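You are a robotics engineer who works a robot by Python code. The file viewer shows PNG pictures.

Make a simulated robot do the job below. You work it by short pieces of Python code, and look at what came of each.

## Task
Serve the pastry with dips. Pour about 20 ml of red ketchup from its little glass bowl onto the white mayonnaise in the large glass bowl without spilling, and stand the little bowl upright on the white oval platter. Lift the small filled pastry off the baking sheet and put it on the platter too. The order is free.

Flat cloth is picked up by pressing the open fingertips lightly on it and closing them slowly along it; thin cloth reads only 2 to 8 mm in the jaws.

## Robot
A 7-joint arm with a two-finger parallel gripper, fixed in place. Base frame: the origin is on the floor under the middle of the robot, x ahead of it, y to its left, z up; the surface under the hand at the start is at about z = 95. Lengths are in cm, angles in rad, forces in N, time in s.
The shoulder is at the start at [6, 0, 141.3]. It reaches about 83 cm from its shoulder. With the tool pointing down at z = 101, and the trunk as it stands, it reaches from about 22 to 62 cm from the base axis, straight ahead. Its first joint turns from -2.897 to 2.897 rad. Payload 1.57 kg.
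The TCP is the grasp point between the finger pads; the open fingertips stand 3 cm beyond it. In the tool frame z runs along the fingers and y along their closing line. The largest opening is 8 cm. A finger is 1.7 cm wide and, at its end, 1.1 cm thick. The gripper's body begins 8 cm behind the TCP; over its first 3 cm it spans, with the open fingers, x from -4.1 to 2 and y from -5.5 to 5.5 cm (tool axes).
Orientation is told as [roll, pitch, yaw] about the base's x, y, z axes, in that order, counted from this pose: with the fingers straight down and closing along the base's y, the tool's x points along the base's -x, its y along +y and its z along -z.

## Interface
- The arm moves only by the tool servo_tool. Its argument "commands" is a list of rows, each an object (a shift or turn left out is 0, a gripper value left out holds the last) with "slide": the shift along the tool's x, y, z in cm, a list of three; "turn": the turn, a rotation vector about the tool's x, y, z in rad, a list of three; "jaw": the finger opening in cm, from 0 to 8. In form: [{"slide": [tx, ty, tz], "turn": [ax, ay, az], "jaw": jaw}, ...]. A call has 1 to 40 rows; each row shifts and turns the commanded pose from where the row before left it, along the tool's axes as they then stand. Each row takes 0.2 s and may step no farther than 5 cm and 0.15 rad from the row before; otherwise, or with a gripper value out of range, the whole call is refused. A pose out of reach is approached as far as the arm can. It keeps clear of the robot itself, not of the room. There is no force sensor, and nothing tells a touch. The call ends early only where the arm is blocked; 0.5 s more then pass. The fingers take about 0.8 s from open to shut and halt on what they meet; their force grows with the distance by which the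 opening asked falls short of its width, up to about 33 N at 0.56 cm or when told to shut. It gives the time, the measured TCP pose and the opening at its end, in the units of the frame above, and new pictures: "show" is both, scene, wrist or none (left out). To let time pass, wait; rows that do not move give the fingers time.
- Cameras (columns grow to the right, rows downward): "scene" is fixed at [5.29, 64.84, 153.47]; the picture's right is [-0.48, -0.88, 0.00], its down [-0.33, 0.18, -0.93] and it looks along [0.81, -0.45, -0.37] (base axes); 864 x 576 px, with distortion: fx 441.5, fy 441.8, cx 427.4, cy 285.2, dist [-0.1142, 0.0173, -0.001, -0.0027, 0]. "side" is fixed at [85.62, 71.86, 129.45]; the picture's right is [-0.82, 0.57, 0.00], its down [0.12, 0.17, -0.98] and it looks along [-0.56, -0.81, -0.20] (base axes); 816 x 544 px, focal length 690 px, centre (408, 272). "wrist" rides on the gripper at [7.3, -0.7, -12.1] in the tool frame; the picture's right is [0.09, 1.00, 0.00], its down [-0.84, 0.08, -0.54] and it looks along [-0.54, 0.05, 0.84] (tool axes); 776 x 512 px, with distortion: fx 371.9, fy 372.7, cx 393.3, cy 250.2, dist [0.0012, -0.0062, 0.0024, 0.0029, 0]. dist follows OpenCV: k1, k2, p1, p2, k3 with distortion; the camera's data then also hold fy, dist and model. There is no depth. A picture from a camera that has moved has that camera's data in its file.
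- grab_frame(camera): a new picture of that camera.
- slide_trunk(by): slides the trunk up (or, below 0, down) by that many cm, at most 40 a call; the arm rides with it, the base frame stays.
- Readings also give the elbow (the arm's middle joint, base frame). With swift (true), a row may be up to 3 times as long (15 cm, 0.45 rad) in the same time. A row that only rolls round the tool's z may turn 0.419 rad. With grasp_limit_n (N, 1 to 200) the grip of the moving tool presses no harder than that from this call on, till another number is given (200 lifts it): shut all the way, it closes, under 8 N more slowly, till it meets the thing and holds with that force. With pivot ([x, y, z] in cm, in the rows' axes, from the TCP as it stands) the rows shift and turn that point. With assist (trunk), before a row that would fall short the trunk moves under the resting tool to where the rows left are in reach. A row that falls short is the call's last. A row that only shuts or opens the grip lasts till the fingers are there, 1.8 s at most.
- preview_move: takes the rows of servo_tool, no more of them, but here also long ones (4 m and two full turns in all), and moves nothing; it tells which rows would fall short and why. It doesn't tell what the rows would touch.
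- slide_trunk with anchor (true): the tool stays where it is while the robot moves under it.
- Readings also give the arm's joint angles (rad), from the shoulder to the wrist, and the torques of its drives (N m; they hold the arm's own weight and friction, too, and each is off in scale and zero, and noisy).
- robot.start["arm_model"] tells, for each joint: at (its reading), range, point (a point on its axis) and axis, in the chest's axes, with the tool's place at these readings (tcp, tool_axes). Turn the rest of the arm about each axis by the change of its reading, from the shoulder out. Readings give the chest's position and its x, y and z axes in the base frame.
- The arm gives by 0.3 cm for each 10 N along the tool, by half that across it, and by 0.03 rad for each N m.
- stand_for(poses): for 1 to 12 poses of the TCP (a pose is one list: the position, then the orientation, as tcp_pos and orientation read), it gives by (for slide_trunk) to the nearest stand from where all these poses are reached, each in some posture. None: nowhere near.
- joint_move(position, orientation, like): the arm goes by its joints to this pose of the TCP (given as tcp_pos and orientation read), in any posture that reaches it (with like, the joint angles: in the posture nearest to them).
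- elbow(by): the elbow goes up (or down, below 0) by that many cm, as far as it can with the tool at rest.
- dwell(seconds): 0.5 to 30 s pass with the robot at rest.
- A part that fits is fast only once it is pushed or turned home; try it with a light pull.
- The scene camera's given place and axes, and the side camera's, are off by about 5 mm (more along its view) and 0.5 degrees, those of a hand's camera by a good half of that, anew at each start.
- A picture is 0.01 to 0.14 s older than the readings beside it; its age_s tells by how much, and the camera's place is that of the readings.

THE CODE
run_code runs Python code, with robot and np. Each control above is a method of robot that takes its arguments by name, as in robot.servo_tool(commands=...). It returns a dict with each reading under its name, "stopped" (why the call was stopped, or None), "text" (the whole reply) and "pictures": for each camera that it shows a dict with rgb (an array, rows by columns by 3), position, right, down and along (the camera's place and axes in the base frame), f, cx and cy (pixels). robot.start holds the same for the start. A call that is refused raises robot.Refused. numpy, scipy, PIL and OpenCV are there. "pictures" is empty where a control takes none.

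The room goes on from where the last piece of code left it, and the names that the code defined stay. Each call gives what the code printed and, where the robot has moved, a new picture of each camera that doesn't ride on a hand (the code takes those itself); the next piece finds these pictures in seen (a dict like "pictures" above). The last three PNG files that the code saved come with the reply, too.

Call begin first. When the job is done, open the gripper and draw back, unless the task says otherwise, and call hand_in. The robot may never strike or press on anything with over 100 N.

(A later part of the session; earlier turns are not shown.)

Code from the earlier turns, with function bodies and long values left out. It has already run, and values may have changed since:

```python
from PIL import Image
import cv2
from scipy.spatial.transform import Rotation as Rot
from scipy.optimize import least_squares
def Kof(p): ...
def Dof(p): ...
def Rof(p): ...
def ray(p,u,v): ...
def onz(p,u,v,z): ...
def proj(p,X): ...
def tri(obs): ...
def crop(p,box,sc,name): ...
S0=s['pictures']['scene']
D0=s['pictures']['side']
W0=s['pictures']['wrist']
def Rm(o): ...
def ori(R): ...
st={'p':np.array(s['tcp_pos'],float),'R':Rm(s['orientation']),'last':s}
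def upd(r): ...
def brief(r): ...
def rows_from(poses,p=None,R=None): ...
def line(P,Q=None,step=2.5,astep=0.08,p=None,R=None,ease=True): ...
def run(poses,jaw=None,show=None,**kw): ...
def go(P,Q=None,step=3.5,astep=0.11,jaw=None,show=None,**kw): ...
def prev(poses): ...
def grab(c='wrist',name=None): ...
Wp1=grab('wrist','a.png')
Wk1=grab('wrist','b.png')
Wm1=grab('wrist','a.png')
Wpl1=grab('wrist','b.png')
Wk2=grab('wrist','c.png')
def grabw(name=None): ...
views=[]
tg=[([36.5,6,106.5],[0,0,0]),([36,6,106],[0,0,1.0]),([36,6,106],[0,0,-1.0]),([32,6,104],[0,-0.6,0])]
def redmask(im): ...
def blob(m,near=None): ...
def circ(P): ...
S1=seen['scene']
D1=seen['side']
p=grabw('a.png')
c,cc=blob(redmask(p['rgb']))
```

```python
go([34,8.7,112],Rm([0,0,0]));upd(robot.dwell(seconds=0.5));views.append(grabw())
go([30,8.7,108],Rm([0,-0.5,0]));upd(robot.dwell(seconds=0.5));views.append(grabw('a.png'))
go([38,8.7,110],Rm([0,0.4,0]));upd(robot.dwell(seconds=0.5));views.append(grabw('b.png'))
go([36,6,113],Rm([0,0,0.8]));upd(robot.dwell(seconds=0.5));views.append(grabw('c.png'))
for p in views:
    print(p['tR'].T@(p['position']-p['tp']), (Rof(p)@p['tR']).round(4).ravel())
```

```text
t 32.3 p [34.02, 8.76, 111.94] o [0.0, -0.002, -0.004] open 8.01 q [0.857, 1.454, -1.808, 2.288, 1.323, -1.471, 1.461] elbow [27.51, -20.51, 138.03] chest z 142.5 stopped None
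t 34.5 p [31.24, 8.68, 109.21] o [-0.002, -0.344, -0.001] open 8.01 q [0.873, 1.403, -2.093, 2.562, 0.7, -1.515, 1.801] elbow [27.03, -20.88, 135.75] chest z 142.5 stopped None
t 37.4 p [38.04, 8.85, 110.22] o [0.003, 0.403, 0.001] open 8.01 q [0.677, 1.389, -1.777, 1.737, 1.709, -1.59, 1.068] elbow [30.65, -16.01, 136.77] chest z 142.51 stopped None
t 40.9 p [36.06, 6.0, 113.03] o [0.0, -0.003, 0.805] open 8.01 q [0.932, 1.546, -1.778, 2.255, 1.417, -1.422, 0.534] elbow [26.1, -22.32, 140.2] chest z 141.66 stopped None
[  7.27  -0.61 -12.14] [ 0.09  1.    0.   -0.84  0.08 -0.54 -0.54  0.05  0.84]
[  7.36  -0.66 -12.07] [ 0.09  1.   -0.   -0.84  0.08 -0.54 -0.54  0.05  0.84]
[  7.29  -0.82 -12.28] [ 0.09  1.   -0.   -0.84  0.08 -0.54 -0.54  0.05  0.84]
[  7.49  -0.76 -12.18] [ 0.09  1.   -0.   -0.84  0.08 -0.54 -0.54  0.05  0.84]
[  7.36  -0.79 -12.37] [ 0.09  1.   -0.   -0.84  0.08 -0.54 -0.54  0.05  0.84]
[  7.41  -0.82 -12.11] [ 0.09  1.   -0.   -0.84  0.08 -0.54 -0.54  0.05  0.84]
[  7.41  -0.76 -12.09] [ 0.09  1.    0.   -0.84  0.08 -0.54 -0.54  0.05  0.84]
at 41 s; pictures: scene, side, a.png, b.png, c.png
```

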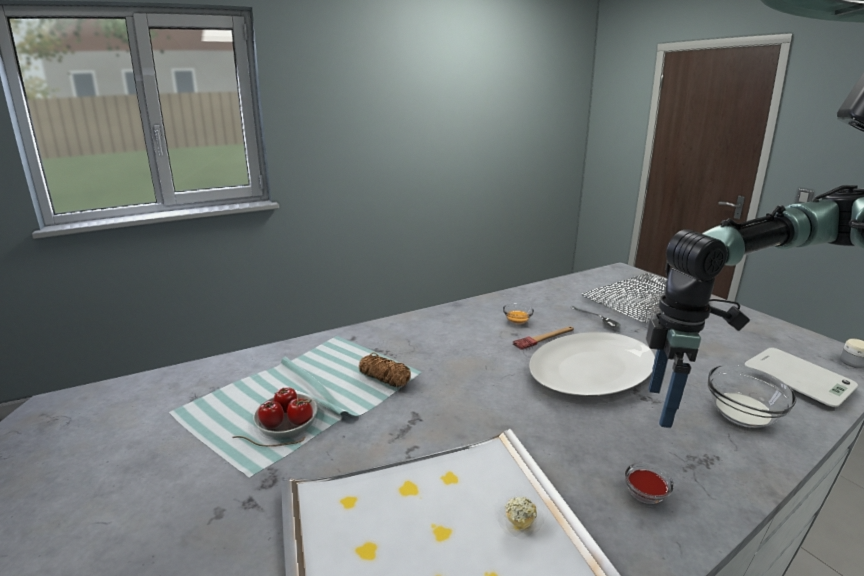

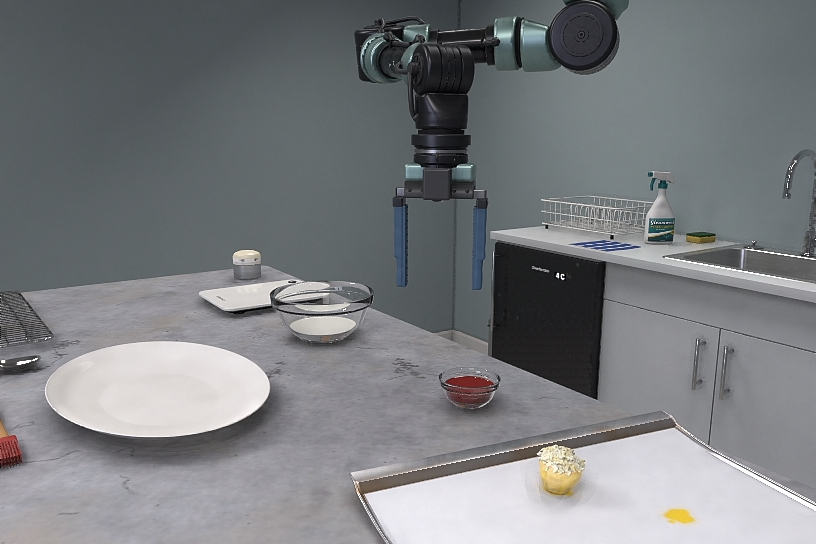

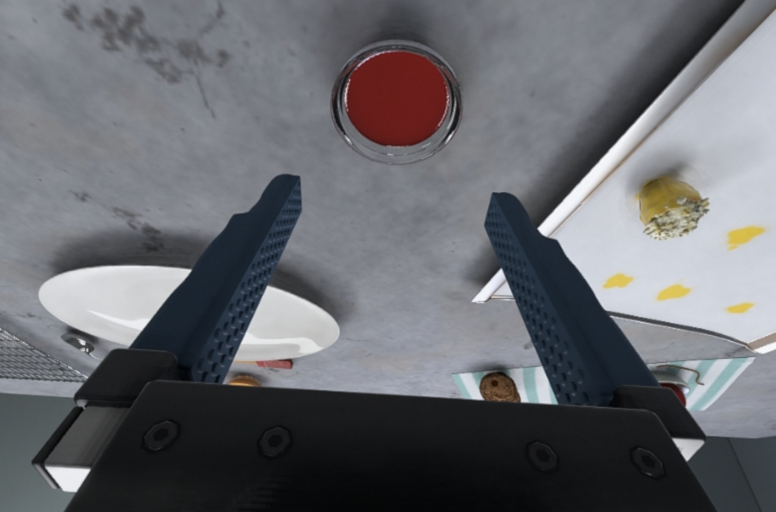

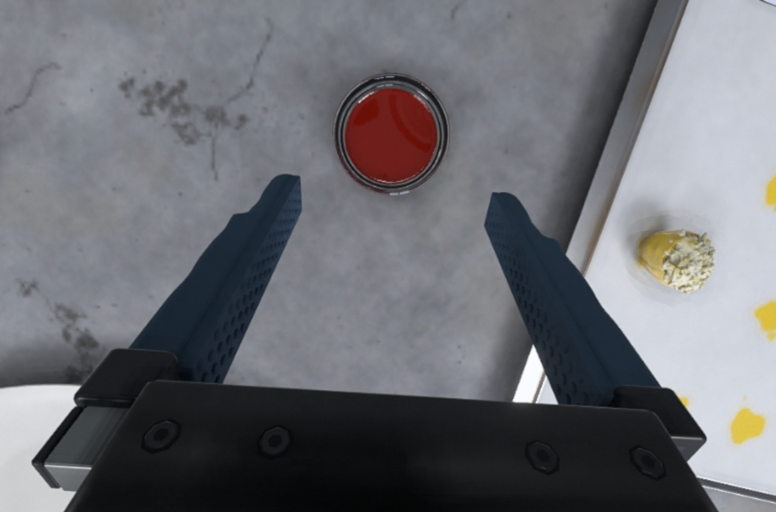

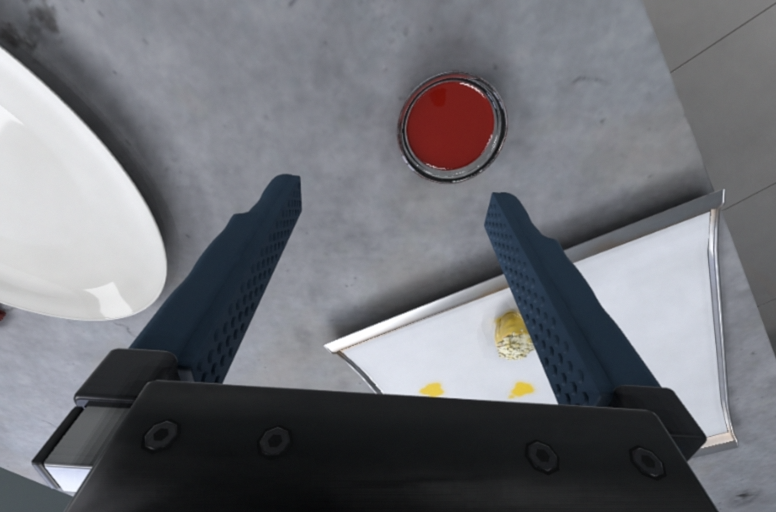

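```python
allv=[Wp1,Wk1,Wm1,Wpl1,Wk2]+views
gm=np.ones((512,776),np.uint8)
for poly in [[(275,168),(308,170),(308,215),(228,378),(560,398),(478,228),(485,186),(520,188),(565,240),(665,382),(712,435),(730,512),(20,512),(25,455),(105,345),(228,208)]]:
    cv2.fillPoly(gm,[np.array(poly)],0)
ppc=16;X0,Y0,NX,NY=18,-45,int(62*ppc),int(70*ppc)
gx,gy=np.meshgrid(X0+np.arange(NX)/ppc,Y0+np.arange(NY)/ppc,indexing='ij')
def ortho(p,z,img=None):
    uv=proj(p,np.c_[gx.ravel(),gy.ravel(),np.full(gx.size,z)]).reshape(NX,NY,2).astype(np.float32)
    c=(np.dstack([gx,gy,np.full(gx.shape,z)])-p['position'])@Rof(p).T
    ok=(c[...,2]>0.55*np.linalg.norm(c,axis=2))&(np.linalg.norm(c,axis=2)<48)
    im=cv2.remap(p['rgb'],uv[...,0],uv[...,1],cv2.INTER_LINEAR);m=cv2.remap(gm,uv[...,0],uv[...,1],cv2.INTER_NEAREST)*ok
    return im,m
free=np.ones((NX,NY),bool)
free&=np.hypot(gx-37,gy-6)>7.5;free&=np.hypot(gx-32.7,gy-8.7)>7.5;free&=np.hypot(gx-34,gy+27)>14
free&=((gx-65)/16)**2+((gy+13.5)/21)**2>1;free&=gy<(12+ (gx-30)*0.15);free&=gx>25
O=[]
for p in allv:
    im,m=ortho(p,95.2);g=cv2.cvtColor(im,cv2.COLOR_RGB2GRAY).astype(np.float32)
    h=cv2.GaussianBlur(g,(0,0),1.5)-cv2.GaussianBlur(g,(0,0),8);O.append((h,cv2.erode((m*free).astype(np.uint8),np.ones((9,9))) >0,im))
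M=[];H=22;Sr=14
for i in range(len(allv)):
  for j in range(i+1,len(allv)):
    for a in range(H+Sr,NX-H-Sr,30):
      for b in range(H+Sr,NY-H-Sr,30):
        if O[i][1][a-H:a+H+1,b-H:b+H+1].all() and O[j][1][a-H-5:a+H+6,b-H-5:b+H+6].all():
            t=O[i][0][a-H:a+H+1,b-H:b+H+1];w=O[j][0][a-H-Sr:a+H+Sr+1,b-H-Sr:b+H+Sr+1]
            c=cv2.matchTemplate(w,t,cv2.TM_CCOEFF_NORMED);k=np.unravel_index(c.argmax(),c.shape)
            if c[k]>0.8 and 0<k[0]<2*Sr and 0<k[1]<2*Sr:
                sub=lambda m,z,p:(m-p)/(2*(m-2*z+p))
                da=k[0]-Sr+sub(c[k[0]-1,k[1]],c[k],c[k[0]+1,k[1]]);db=k[1]-Sr+sub(c[k[0],k[1]-1],c[k],c[k[0],k[1]+1])
                M.append((i,j,X0+a/ppc,Y0+b/ppc,X0+(a+da)/ppc,Y0+(b+db)/ppc))
M=np.array(M);print(len(M),np.bincount(M[:,:2].astype(int).ravel()))
I=M[:,0].astype(int);J=M[:,1].astype(int)
Pc=np.array([p['position'] for p in allv]);Rc=np.array([Rof(p) for p in allv])
di=np.einsum('nij,nj->ni',Rc[I],np.c_[M[:,2:4],np.full(len(M),95.2)]-Pc[I]);dj=np.einsum('nij,nj->ni',Rc[J],np.c_[M[:,4:6],np.full(len(M),95.2)]-Pc[J])
n=len(allv)
def res(x):
    z=x[6];e=x[7:].reshape(n,6)
    P=Pc+np.einsum('nji,j->ni',Rc,x[:3])+e[:,:3]
    Rr=np.array([Rot.from_rotvec(e[k,3:]).as_matrix()@Rc[k].T@Rot.from_rotvec(x[3:6]).as_matrix() for k in range(n)])
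    a=np.einsum('nij,nj->ni',Rr[I],di);b=np.einsum('nij,nj->ni',Rr[J],dj)
    A=P[I]+a*((z-P[I,2])/a[:,2])[:,None];B=P[J]+b*((z-P[J,2])/b[:,2])[:,None]
    return np.r_[((A-B)[:,:2]/0.06).ravel(),x[:3]/0.3,x[3:6]/0.005,(e[:,:3]/0.06).ravel(),(e[:,3:]/0.002).ravel()]
x0=np.zeros(7+6*n);x0[6]=95.2
sol=least_squares(res,x0,loss='soft_l1',x_scale=np.r_[[.1]*3,[.003]*3,.1,([.1]*3+[.003]*3)*n]);x=sol.x
np.set_printoptions(precision=4)
print(x[:7],np.median(abs(res(x0)[:2*len(M)]))*.06,np.median(abs(sol.fun[:2*len(M)]))*.06);print(x[7:].reshape(n,6))
print(np.sqrt(np.diag(np.linalg.inv(sol.jac.T@sol.jac)))[:7])
np.set_printoptions(precision=2)
```

```text
1383 [107 373 130 156 331 334  35 231 382 360 261  66]
[ 0.0055  0.2183  0.332  -0.0013 -0.0023 -0.0003 95.2362] 0.09684632811696425 0.006532295158961254
[[ 0.0328 -0.0595  0.0202 -0.     -0.0007 -0.0011]
 [-0.0628  0.0268  0.0228  0.0002 -0.0001 -0.    ]
 [ 0.0273 -0.0202 -0.0042 -0.0009  0.0002 -0.0006]
 [ 0.0248 -0.0043  0.0006 -0.0009 -0.0023 -0.0003]
 [-0.0593 -0.0059 -0.0297  0.0003  0.0014  0.0008]
 [-0.0668 -0.0207  0.0872  0.0002 -0.0003  0.0001]
 [ 0.0265  0.0289  0.004   0.0007 -0.0005 -0.    ]
 [ 0.0023  0.0102 -0.0763  0.0003  0.0004 -0.0009]
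 [ 0.0277  0.0109  0.0316  0.0003 -0.0003 -0.0003]
 [ 0.0533  0.0159 -0.0579  0.0002  0.0002  0.0001]
 [ 0.0111  0.0085 -0.0503  0.0003  0.0003  0.0008]
 [-0.0841 -0.0038  0.0444 -0.0003  0.0013  0.0013]]
[0.0557 0.0957 0.1375 0.001  0.0013 0.0014 0.1558]
at 41 s; pictures: none, as the robot has not moved
```

```python
cal=x.copy()
def corr(p,e=np.zeros(6)):
    q=dict(p);R=Rof(p);q['position']=p['position']+R.T@cal[:3]+e[:3]
    Rr=(Rot.from_rotvec(e[3:]).as_matrix()@R.T@Rot.from_rotvec(cal[3:6]).as_matrix()).T
    q['right'],q['down'],q['along']=Rr;return q
cv_=[corr(p,cal[7:].reshape(-1,6)[k]) for k,p in enumerate(allv)]
# camera in tool frame
tp=np.mean([p['tR'].T@(p['position']-p['tp']) for p in views],0);tR=np.mean([Rof(p)@p['tR'] for p in views],0);print(tp,tR.round(4).tolist())
CT0=dict(W0);CT0['position']=np.array([7.3,-0.7,-12.1]);CT0['right'],CT0['down'],CT0['along']=tR
CT=corr(CT0);print(CT['position'])
tips=[[.85,-4,3],[-.85,-4,3],[.85,4,3],[-.85,4,3]]
print(proj(CT0,tips),proj(CT,tips))
from scipy.ndimage import map_coordinates
def redness(im):
    a=im.astype(float);return a[...,0]-(a[...,1]+a[...,2])/2
def surf_edge(p,near=None,dbg=False):
    c,cc=blob(redmask(p['rgb']),near);rn=redness(p['rgb']);(ex,ey),(A,B),an=cv2.fitEllipse(c.astype(np.float32));pts=[]
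    for t in np.linspace(0,2*np.pi,120,endpoint=False):
        a=np.deg2rad(an);v=np.array([[np.cos(a),-np.sin(a)],[np.sin(a),np.cos(a)]])@[A/2*np.cos(t),B/2*np.sin(t)];L=np.linalg.norm(v);ss=np.arange(L-7,L+7,0.1);xy=np.array([ex,ey])+np.outer(ss,v/L)
        if xy.min()<1: continue
        val=map_coordinates(rn,[xy[:,1],xy[:,0]],order=1);hi=val[:15].mean();lo=val[-40:].min()
        k=np.argmax(val<(hi+lo)/2)
        if hi-lo>40 and k>0: pts.append(xy[k])
    return np.array(pts)
ids=[7,8,9,10,11,6];E={k:surf_edge(cv_[k]) for k in ids+[1,5]}
for z in [97.4,97.7,98,98.3]:
    print(z,[np.round(circ(np.array([onz(cv_[k],u,v,z) for u,v in E[k]]))[0],2).tolist() for k in ids+[1,5]])
crop(cv_[10],(320,60,460,200),6,'a.png');crop(cv_[9],(320,30,475,175),6,'b.png');crop(cv_[5],(310,100,470,250),6,'c.png')
```

```text
[  7.37  -0.75 -12.18] [[0.0918, 0.9958, -0.0006], [-0.837, 0.0768, -0.5417], [-0.5394, 0.0503, 0.8405]]
[  6.94  -0.66 -11.94]
[[303.26 179.77]
 [304.65 214.82]
 [485.9  195.25]
 [477.64 228.77]] [[302.16 172.62]
 [303.68 208.72]
 [488.65 188.55]
 [480.1  223.08]]
97.4 [[32.97, 8.43, 3.16], [33.04, 8.5, 3.14], [33.17, 8.52, 3.14], [32.88, 8.5, 3.15], [32.95, 8.63, 3.14], [32.93, 8.65, 3.16], [37.74, 5.91, 3.13], [37.76, 5.92, 3.14]]
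97.7 [[32.95, 8.48, 3.12], [32.97, 8.49, 3.1], [32.99, 8.51, 3.09], [32.92, 8.49, 3.11], [32.94, 8.54, 3.11], [32.93, 8.52, 3.11], [37.64, 5.9, 3.09], [37.65, 5.91, 3.1]]
98 [[32.93, 8.52, 3.07], [32.9, 8.49, 3.07], [32.81, 8.51, 3.05], [32.96, 8.49, 3.08], [32.92, 8.45, 3.07], [32.93, 8.39, 3.06], [37.54, 5.89, 3.06], [37.53, 5.9, 3.05]]
98.3 [[32.91, 8.57, 3.02], [32.83, 8.48, 3.03], [32.63, 8.5, 3.0], [32.99, 8.48, 3.04], [32.91, 8.36, 3.04], [32.93, 8.26, 3.02], [37.44, 5.89, 3.02], [37.41, 5.89, 3.01]]
at 41 s; pictures: a.png, b.png, c.png
```

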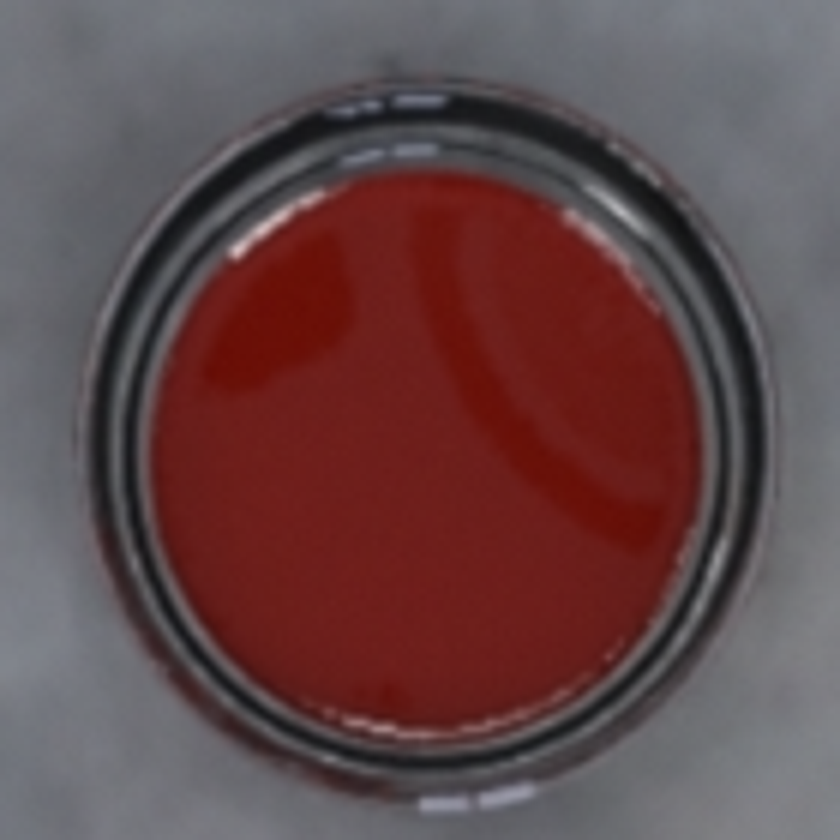

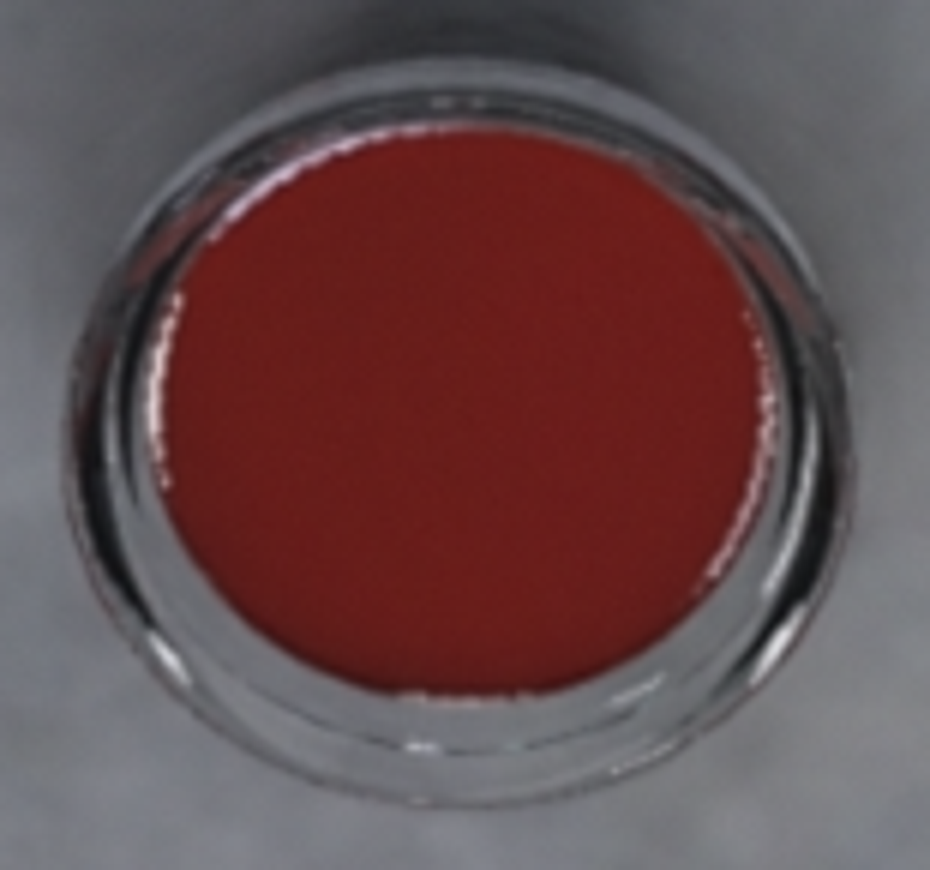

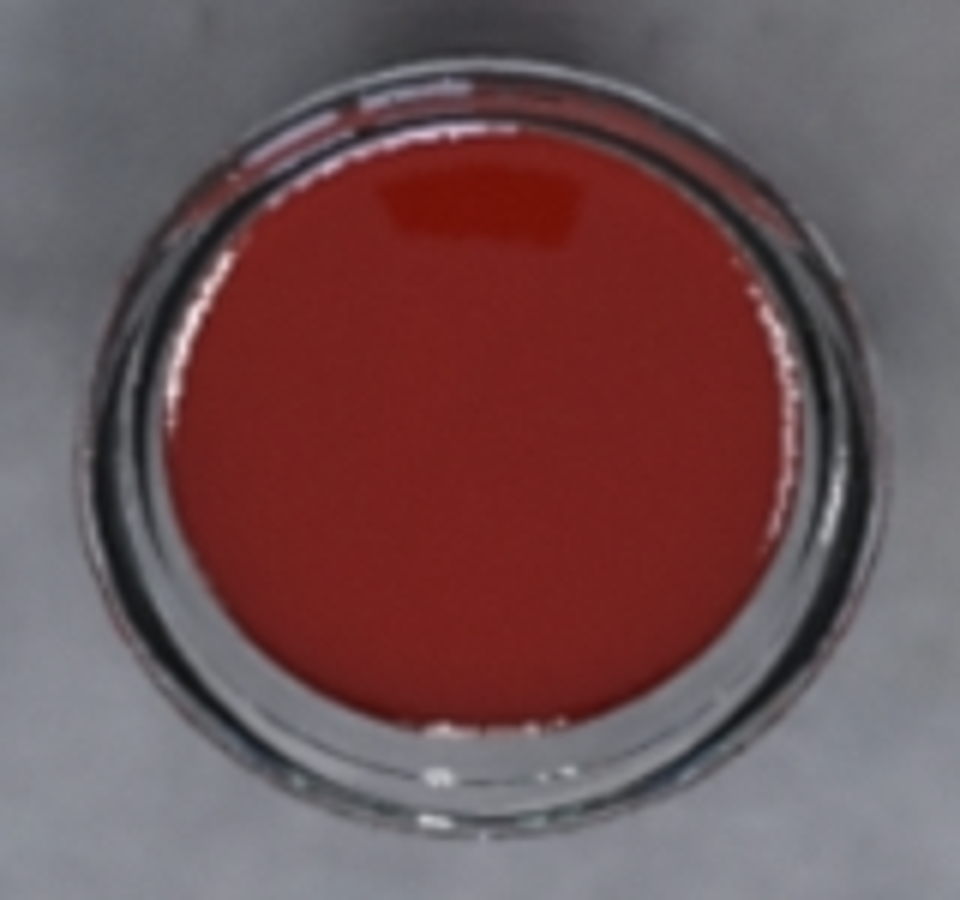

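```python
def uc(box,sc,x,y): return box[0]+(x+.5)/sc-.5, box[1]+(y+.5)/sc-.5
def ring(c,r,z,n=180,ry=None):
    t=np.linspace(0,2*np.pi,n);return np.c_[c[0]+r*np.cos(t),c[1]+(ry or r)*np.sin(t),np.full(n,z)]
def ext(p,P):
    uv=proj(p,P);return np.array([uv[:,0].min(),uv[:,0].max(),uv[:,1].min(),uv[:,1].max()])
obs=[(10,(320,60),(75,785,72,815),(32.94,8.5)),(9,(320,30),(57,858,55,812),(32.94,8.5)),(5,(310,100),(72,890,55,842),(37.62,5.9))]
for k,b,e,c in obs:
    o=np.array([uc(b,6,e[0],0)[0],uc(b,6,e[1],0)[0],uc(b,6,0,e[2])[1],uc(b,6,0,e[3])[1]])
    r=least_squares(lambda x:(ext(cv_[k],ring(c,x[0],x[1]))-o)[[0,1,3]],[3.7,99]);print(k,r.x,r.fun,(ext(cv_[k],ring(c,*r.x))-o))
def overlay(p,curves,box,sc,name,cols=None):
    im=np.array(crop(p,box,sc,name))
    for i,P in enumerate(curves):
        uv=(proj(p,P)-np.array(box[:2])+.5)*sc-.5
        for q in uv: cv2.circle(im,(int(round(q[0])),int(round(q[1]))),1,(cols or [(0,255,0),(0,255,255),(255,255,0),(255,0,255),(0,0,255)])[i%5],-1)
    Image.fromarray(im).save(name)
# large bowl
o=np.array([247.5,494.5,13.5,258.]);
for z in [101.5,102,102.5,103]:
    r=least_squares(lambda x:ext(cv_[2],ring(x[:2],x[2],z))-o,[34,-27,8]);print(z,r.x,r.fun,ext(D0,ring(r.x[:2],r.x[2],z)),ext(S0,ring(r.x[:2],r.x[2],z)))
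print('side obs',uc((250,260),6,119,125),uc((250,260),6,745,262))
o=np.array([307,442,60.5,196.5])
for z in [96.5,97,97.5]:
    r=least_squares(lambda x:ext(cv_[2],ring(x[:2],x[2],z))-o,[34,-27,8]);print(z,r.x,r.fun,ext(D0,ring(r.x[:2],r.x[2],z)))
print('side obs',uc((250,260),6,239,338),uc((250,260),6,637,449))
print('side ketchup',ext(D0,ring((37.62,5.9),3.1,97.78)),uc((360,340),7,298,258),uc((360,340),7,645,258))
print('side rim',ext(D0,ring((37.62,5.9),3.8,98.9)),uc((360,340),7,251,198),uc((360,340),7,688,345))
```

```text
10 [ 3.9 98.5] [-0.55 -0.36 -0.2 ] [-0.55 -0.36  0.56 -0.2 ]
9 [ 3.86 98.77] [0.3  0.27 0.04] [0.3  0.27 4.92 0.04]
5 [ 3.85 98.73] [-0.09 -0.09 -0.  ] [-0.09 -0.09  2.2  -0.  ]
101.5 [ 35.16 -27.46   8.89] [ 0.01 -0.01 -0.01  0.01] [261.76 370.93 288.69 315.36] [701.03 791.94 367.52 416.85]
102 [ 34.99 -27.44   8.72] [ 0.01 -0.01 -0.01  0.01] [263.73 370.82 286.04 311.75] [703.13 792.69 366.38 414.68]
102.5 [ 34.82 -27.42   8.56] [ 0.01 -0.01 -0.01  0.01] [265.7  370.71 283.39 308.14] [705.25 793.45 365.23 412.5 ]
103 [ 34.64 -27.41   8.39] [ 0.01 -0.01 -0.01  0.01] [267.66 370.61 280.73 304.55] [707.39 794.21 364.07 410.31]
side obs (269.4166666666667, 280.4166666666667) (373.75, 303.25)
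96.5 [ 34.97 -27.45   5.64] [ 0.14 -0.14 -0.12  0.15] [284.31 352.77 320.72 340.22]
97 [ 34.83 -27.44   5.55] [ 0.14 -0.14 -0.12  0.15] [285.58 352.96 317.98 336.89]
97.5 [ 34.69 -27.43   5.47] [ 0.14 -0.14 -0.12  0.15] [286.85 353.16 315.24 333.57]
side obs (289.4166666666667, 315.9166666666667) (355.75, 334.4166666666667)
side ketchup [398.77 448.41 377.75 395.97] (402.14285714285717, 376.42857142857144) (451.7142857142857, 376.42857142857144)
side rim [393.12 454.16 367.68 389.36] (395.42857142857144, 367.85714285714283) (457.8571428571429, 388.85714285714283)
at 41 s; pictures: none, as the robot has not moved
```

```python
def orth(p,z,x0,x1,y0,y1,ppc=25,gain=None):
    a,b=np.meshgrid(np.arange(x1,x0,-1/ppc),np.arange(y1,y0,-1/ppc),indexing='ij')
    uv=proj(p,np.c_[a.ravel(),b.ravel(),np.full(a.size,z)]).reshape(*a.shape,2).astype(np.float32)
    im=cv2.remap(p['rgb'],uv[...,0],uv[...,1],cv2.INTER_CUBIC)
    if gain: im=np.clip((im.astype(float)-gain[0])*255/(gain[1]-gain[0]),0,255).astype(np.uint8)
    im=im.copy();g=5 if x1-x0>15 else 1
    for X in range(int(np.ceil(x0/g))*g,int(x1)+1,g):
        for Y in range(int(np.ceil(y0/g))*g,int(y1)+1,g):
            cv2.circle(im,(int((y1-Y)*ppc),int((x1-X)*ppc)),2,(0,160,255),-1)
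        cv2.putText(im,str(X),(2,int((x1-X)*ppc)),0,0.45,(255,0,0),1)
    for Y in range(int(np.ceil(y0/g))*g,int(y1)+1,g): cv2.putText(im,str(Y),(int((y1-Y)*ppc),14),0,0.45,(255,0,0),1)
    return im
Image.fromarray(orth(cv_[3],95.9,50,81,-35,8,20,(170,240))).save('a.png')
Image.fromarray(orth(cv_[4],95.9,50,81,-35,8,20,(130,240))).save('b.png')
ims=[orth(cv_[k],98.3,35,44,26,35,45) for k in (0,1,10,9)]
Image.fromarray(np.vstack([np.hstack(ims[:2]),np.hstack(ims[2:])])).save('c.png')
def Ry(yaw,pitch): return Rm([0,pitch,yaw])
for pt in (0,-0.15,-0.22,-0.3):
    print(pt,robot.stand_for(poses=[[65,-17,101,0,pt,-0.28],[65,-17,110,0,pt,-0.28]])['text'])
```

```text
0 by: None
-0.15 by: None
-0.22 by: -10.0
-0.3 by: -10.0
at 41 s; pictures: scene, side, a.png, b.png, c.png
```

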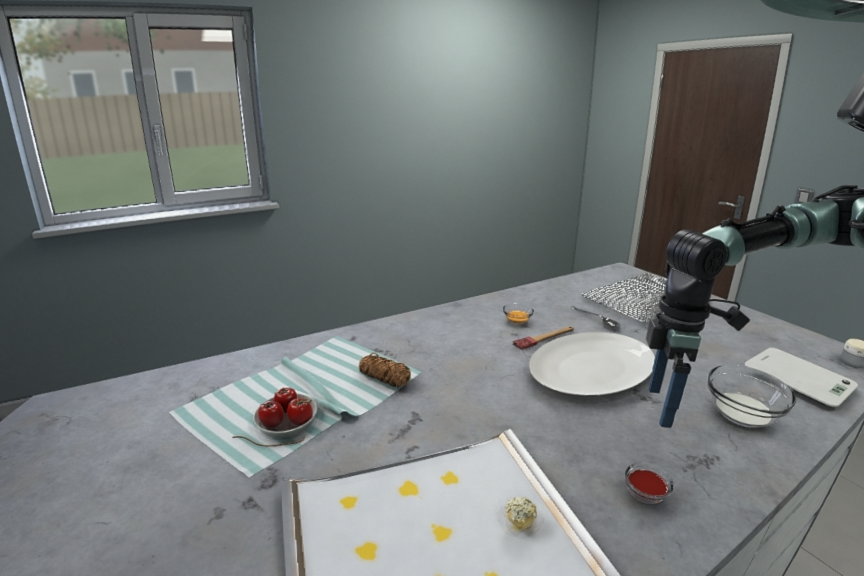

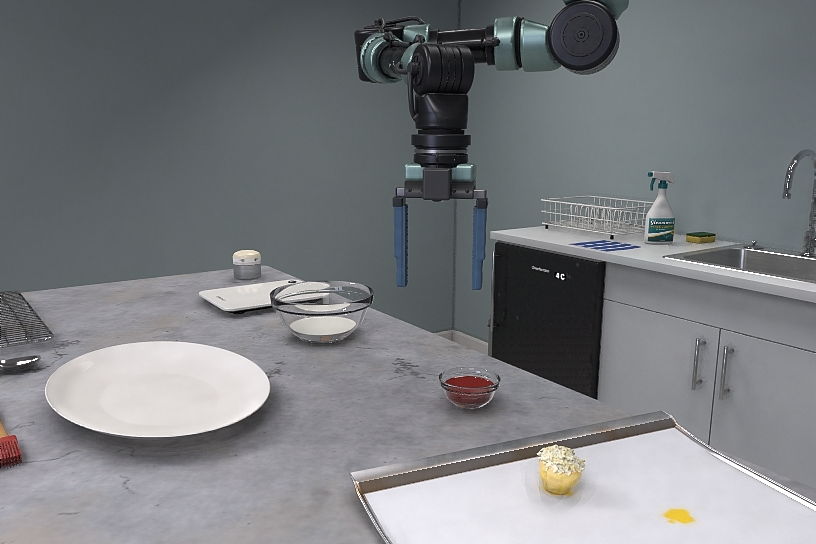

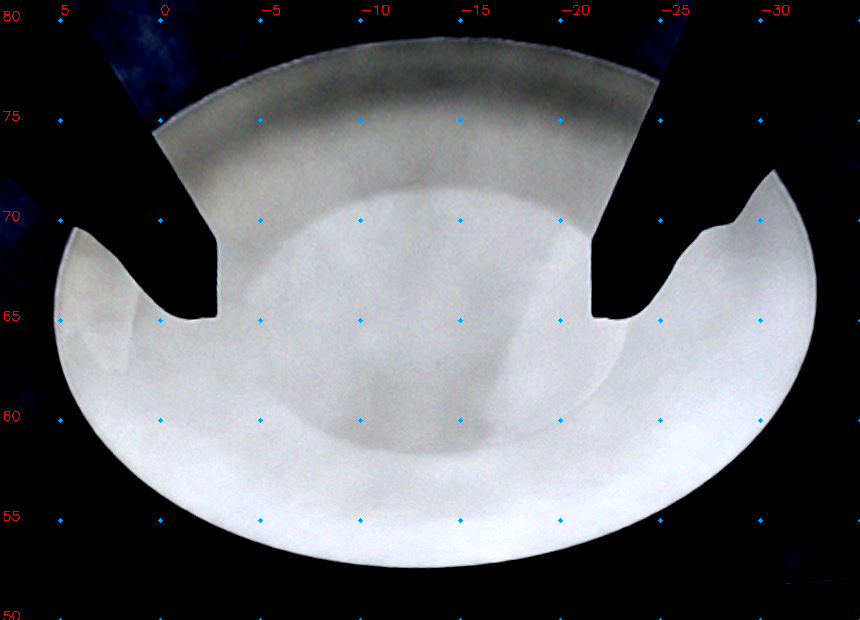

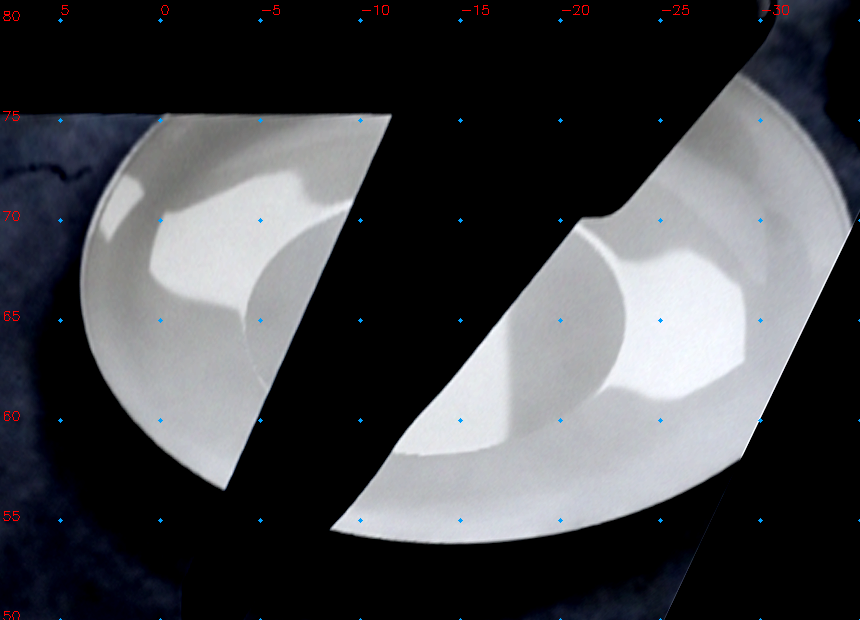

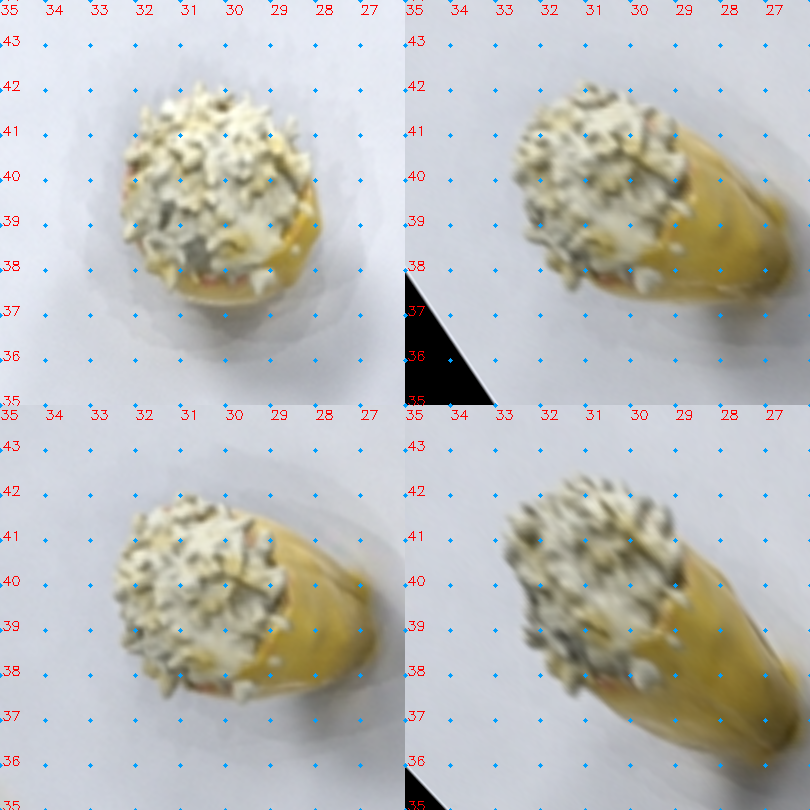

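```python
def gw(name=None):
    p=corr(grab('wrist',name));p['tp']=st['p'].copy();p['tR']=st['R'].copy();return p
Rp=Rm([0,-0.25,0])
Cp=np.array([39.6,30.1,97.9]);Gp=Cp-1.3*Rp[:,2]
prev([(Gp-10*Rp[:,2],Rp),(Gp,Rp)])
go(Gp-10*Rp[:,2],Rp)
go(Gp-6.5*Rp[:,2],Rp,step=2,jaw=7.0);upd(robot.dwell(seconds=0.5))
Wp2=gw('a.png')
ims=[orth(Wp2,z,35,44,26,35,45) for z in (98.3,99)]
Image.fromarray(np.hstack(ims)).save('b.png')
```

```text
every row is in reach
t 44.3 p [36.8, 29.93, 108.6] o [0.004, -0.249, -0.003] open 8.01 q [0.098, 1.314, -1.723, 1.861, 1.04, -1.559, 1.806] elbow [35.1, 0.36, 133.32] chest z 141.4 stopped None
t 45.1 p [37.67, 30.17, 105.47] o [0.004, -0.247, -0.003] open 7.01 q [0.093, 1.265, -1.766, 1.787, 0.986, -1.501, 1.772] elbow [34.65, 0.27, 132.02] chest z 141.4 stopped None
at 46 s; pictures: scene, side, a.png, b.png
```

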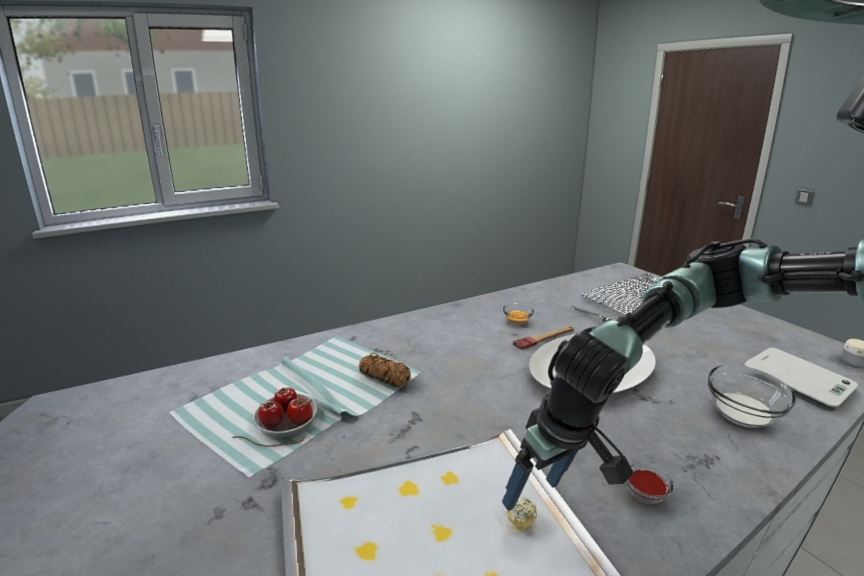

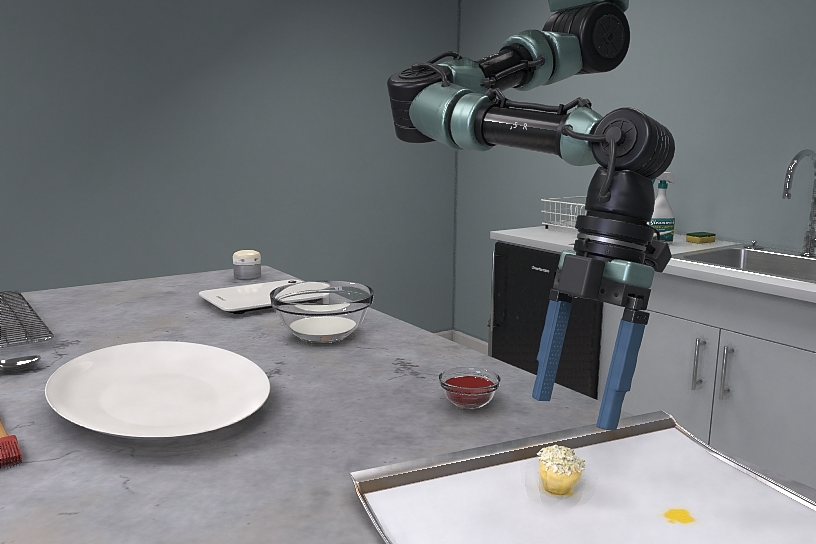

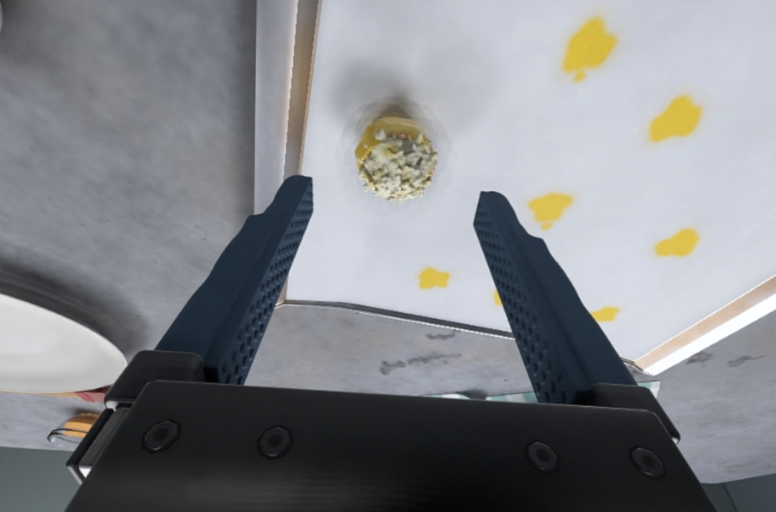

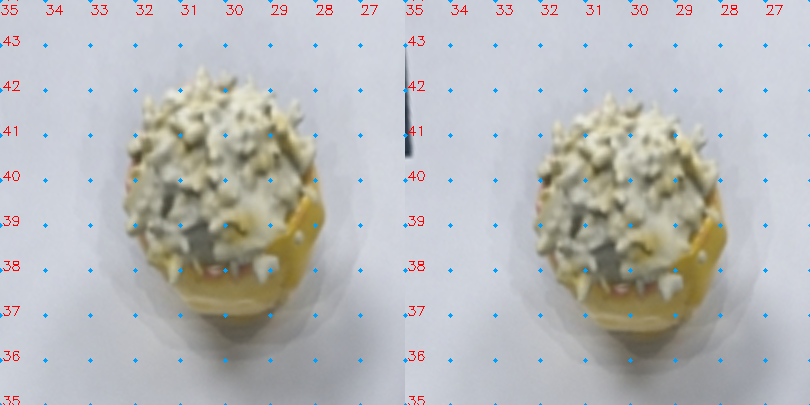

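```python
Cp=np.array([39.4,30.03,97.9]);Gp=Cp-1.3*Rp[:,2]
go(Gp,Rp,step=1.5);upd(robot.dwell(seconds=0.5));brief(st['last'])
Wp3=gw('a.png');D=grab('side');crop(D,(490,380,650,520),5,'b.png')
```

```text
t 47.4 p [39.15, 29.88, 99.27] o [-0.007, -0.255, 0.0] open 7.01 q [0.072, 1.171, -1.852, 1.628, 0.885, -1.374, 1.724] elbow [33.33, 0.92, 129.1] chest z 141.76 stopped None
t 47.9 p [39.13, 29.87, 99.28] o [-0.007, -0.255, 0.0] open 7.01 q [0.072, 1.171, -1.852, 1.63, 0.885, -1.374, 1.724] elbow [33.42, 0.56, 129.33] chest z 141.76 stopped None
at 48 s; pictures: scene, side, a.png, b.png
```

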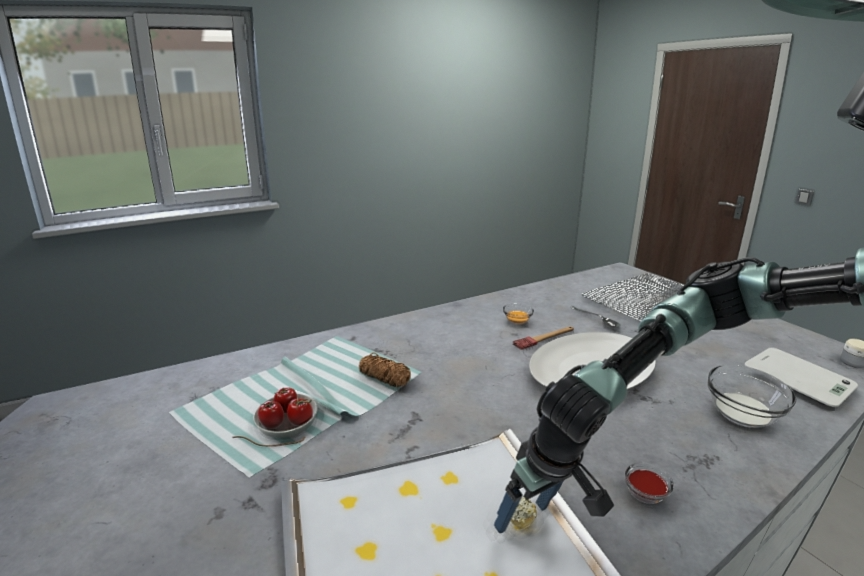

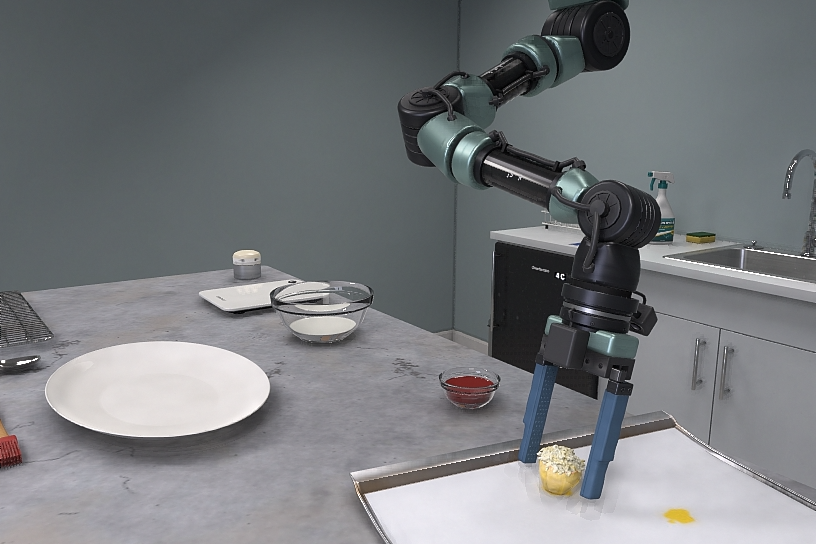

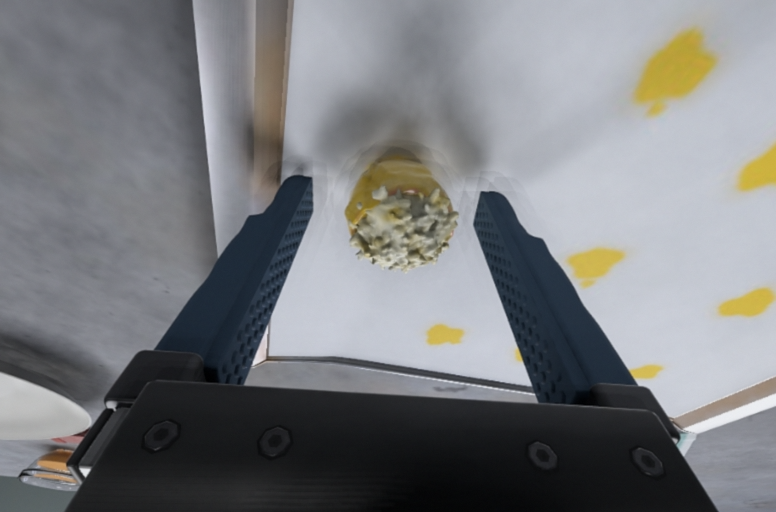

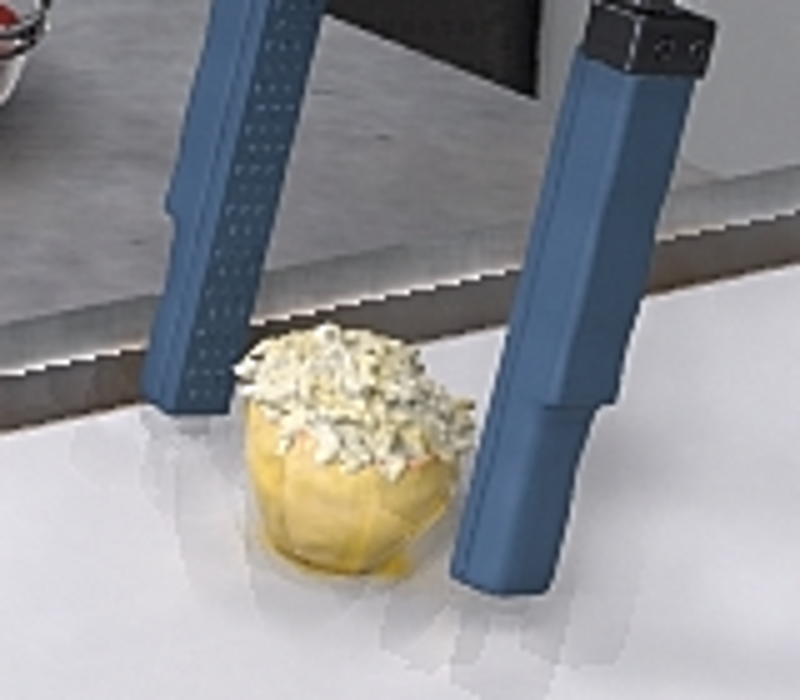

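```python
r=upd(robot.servo_tool(commands=[{'slide':[0,0.25,0]},{}]));brief(r)
r=upd(robot.servo_tool(commands=[{'jaw':0},{},{},{},{}],grasp_limit_n=3));brief(r)
r=upd(robot.dwell(seconds=0.7));brief(r)
Gp_real=st['p'].copy();Wp4=gw('a.png')
go(st['p']+[0,0,3],None,step=0.8);Wp5=gw('b.png');D=grab('side');crop(D,(490,380,650,520),5,'c.png')
```

```text
t 48.4 p [39.08, 30.21, 99.39] o [-0.007, -0.255, 0.0] open 7.01 q [0.061, 1.169, -1.847, 1.62, 0.887, -1.375, 1.724] elbow [33.33, 1.49, 129.03] chest z 141.76 stopped None
t 52.4 p [39.07, 30.19, 99.43] o [-0.007, -0.255, 0.0] open 2.53 q [0.061, 1.169, -1.847, 1.62, 0.887, -1.375, 1.724] elbow [33.33, 1.49, 129.03] chest z 141.76 stopped None
t 53.1 p [39.07, 30.18, 99.44] o [-0.007, -0.255, 0.0] open 2.22 q [0.061, 1.169, -1.845, 1.621, 0.887, -1.377, 1.724] elbow [33.33, 1.49, 129.03] chest z 141.76 stopped None
t 54.8 p [39.15, 30.15, 102.21] o [-0.011, -0.251, 0.005] open 1.89 q [0.068, 1.223, -1.813, 1.677, 0.941, -1.426, 1.728] elbow [34.33, 0.86, 130.74] chest z 141.75 stopped None
at 55 s; pictures: scene, side, a.png, b.png, c.png
```

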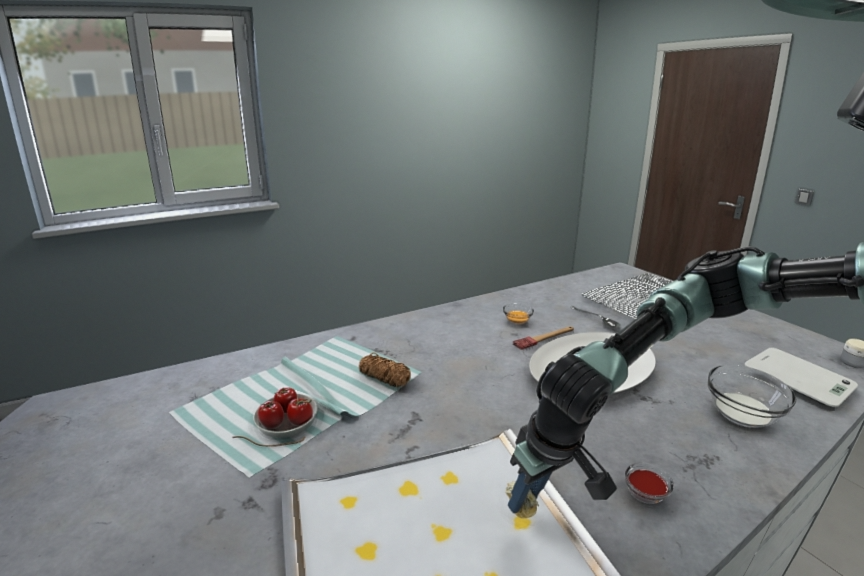

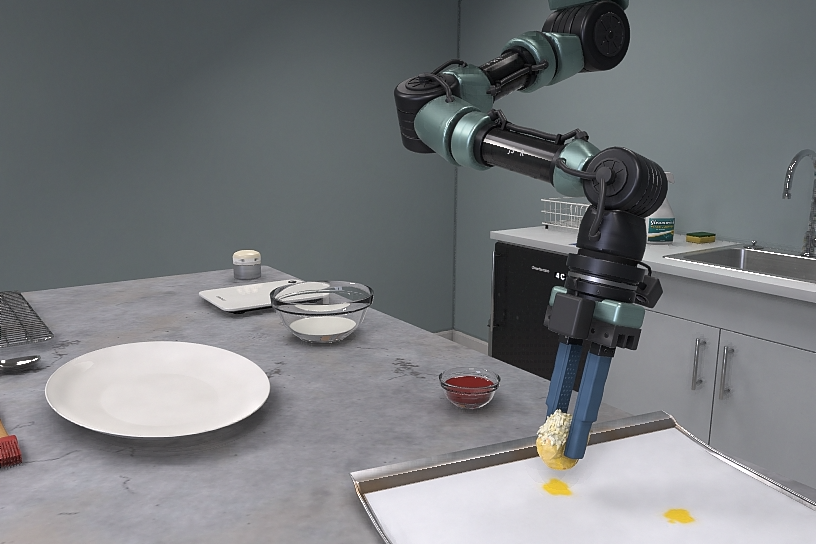

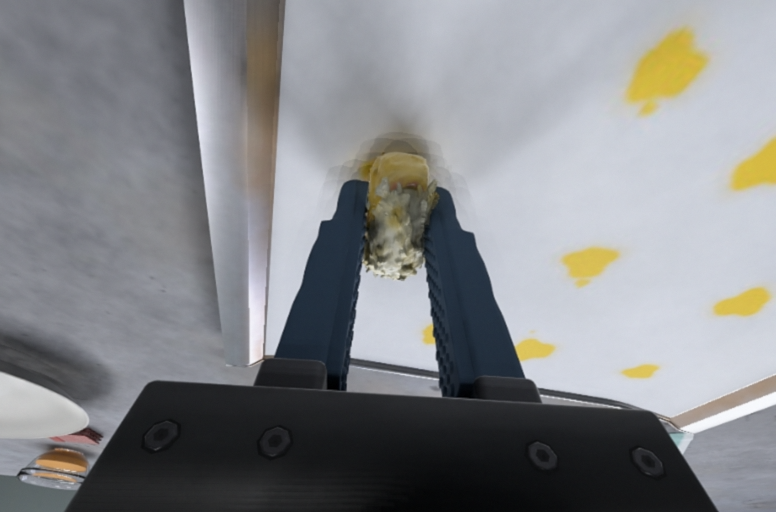

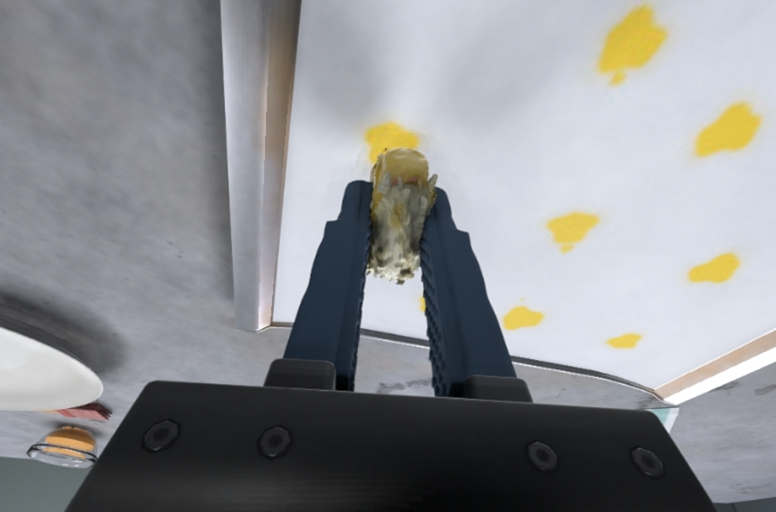

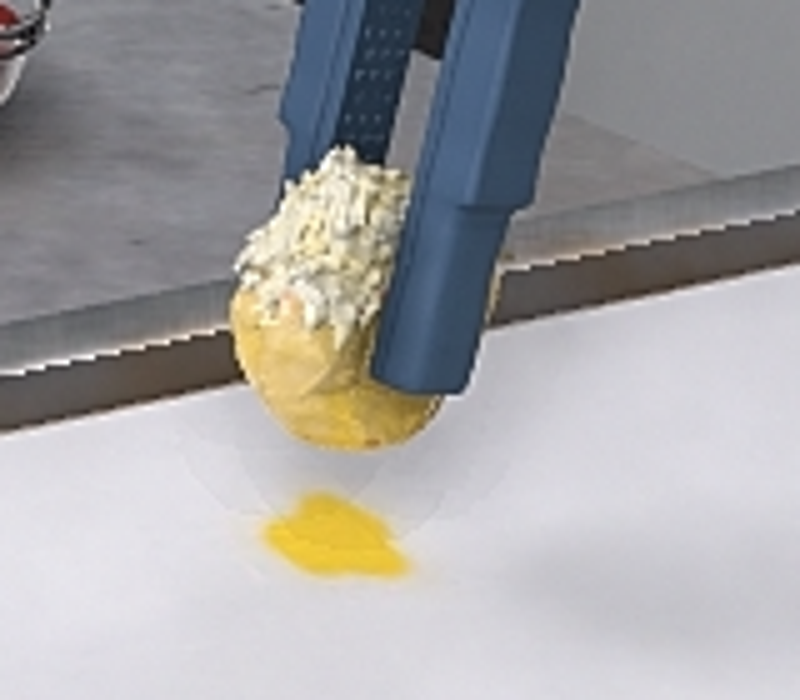

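```python
tgt=Gp_real+[0,0,0.15]
rows=rows_from(line(tgt,None,step=1.2))
r=upd(robot.servo_tool(commands=rows,grasp_limit_n=1));brief(r)
o=r['opening']
r=upd(robot.servo_tool(commands=[{'jaw':o+0.6},{'jaw':o+1.2},{'jaw':o+1.8},{'jaw':o+2.4},{'jaw':5.5},{'jaw':6.5}]));brief(r)
Wp6=gw('a.png')
r=upd(robot.dwell(seconds=5));Wp7=gw('b.png');D=grab('side');crop(D,(490,380,650,520),5,'c.png')
```

```text
t 56.0 p [39.02, 30.23, 99.65] o [-0.011, -0.25, 0.005] open 1.88 q [0.056, 1.176, -1.841, 1.623, 0.899, -1.382, 1.719] elbow [33.44, 1.65, 129.44] chest z 141.75 stopped None
t 57.5 p [39.0, 30.23, 99.63] o [-0.011, -0.25, 0.005] open 6.52 q [0.056, 1.176, -1.841, 1.623, 0.897, -1.382, 1.717] elbow [33.44, 1.65, 129.44] chest z 141.75 stopped None
at 63 s; pictures: scene, side, a.png, b.png, c.png
```

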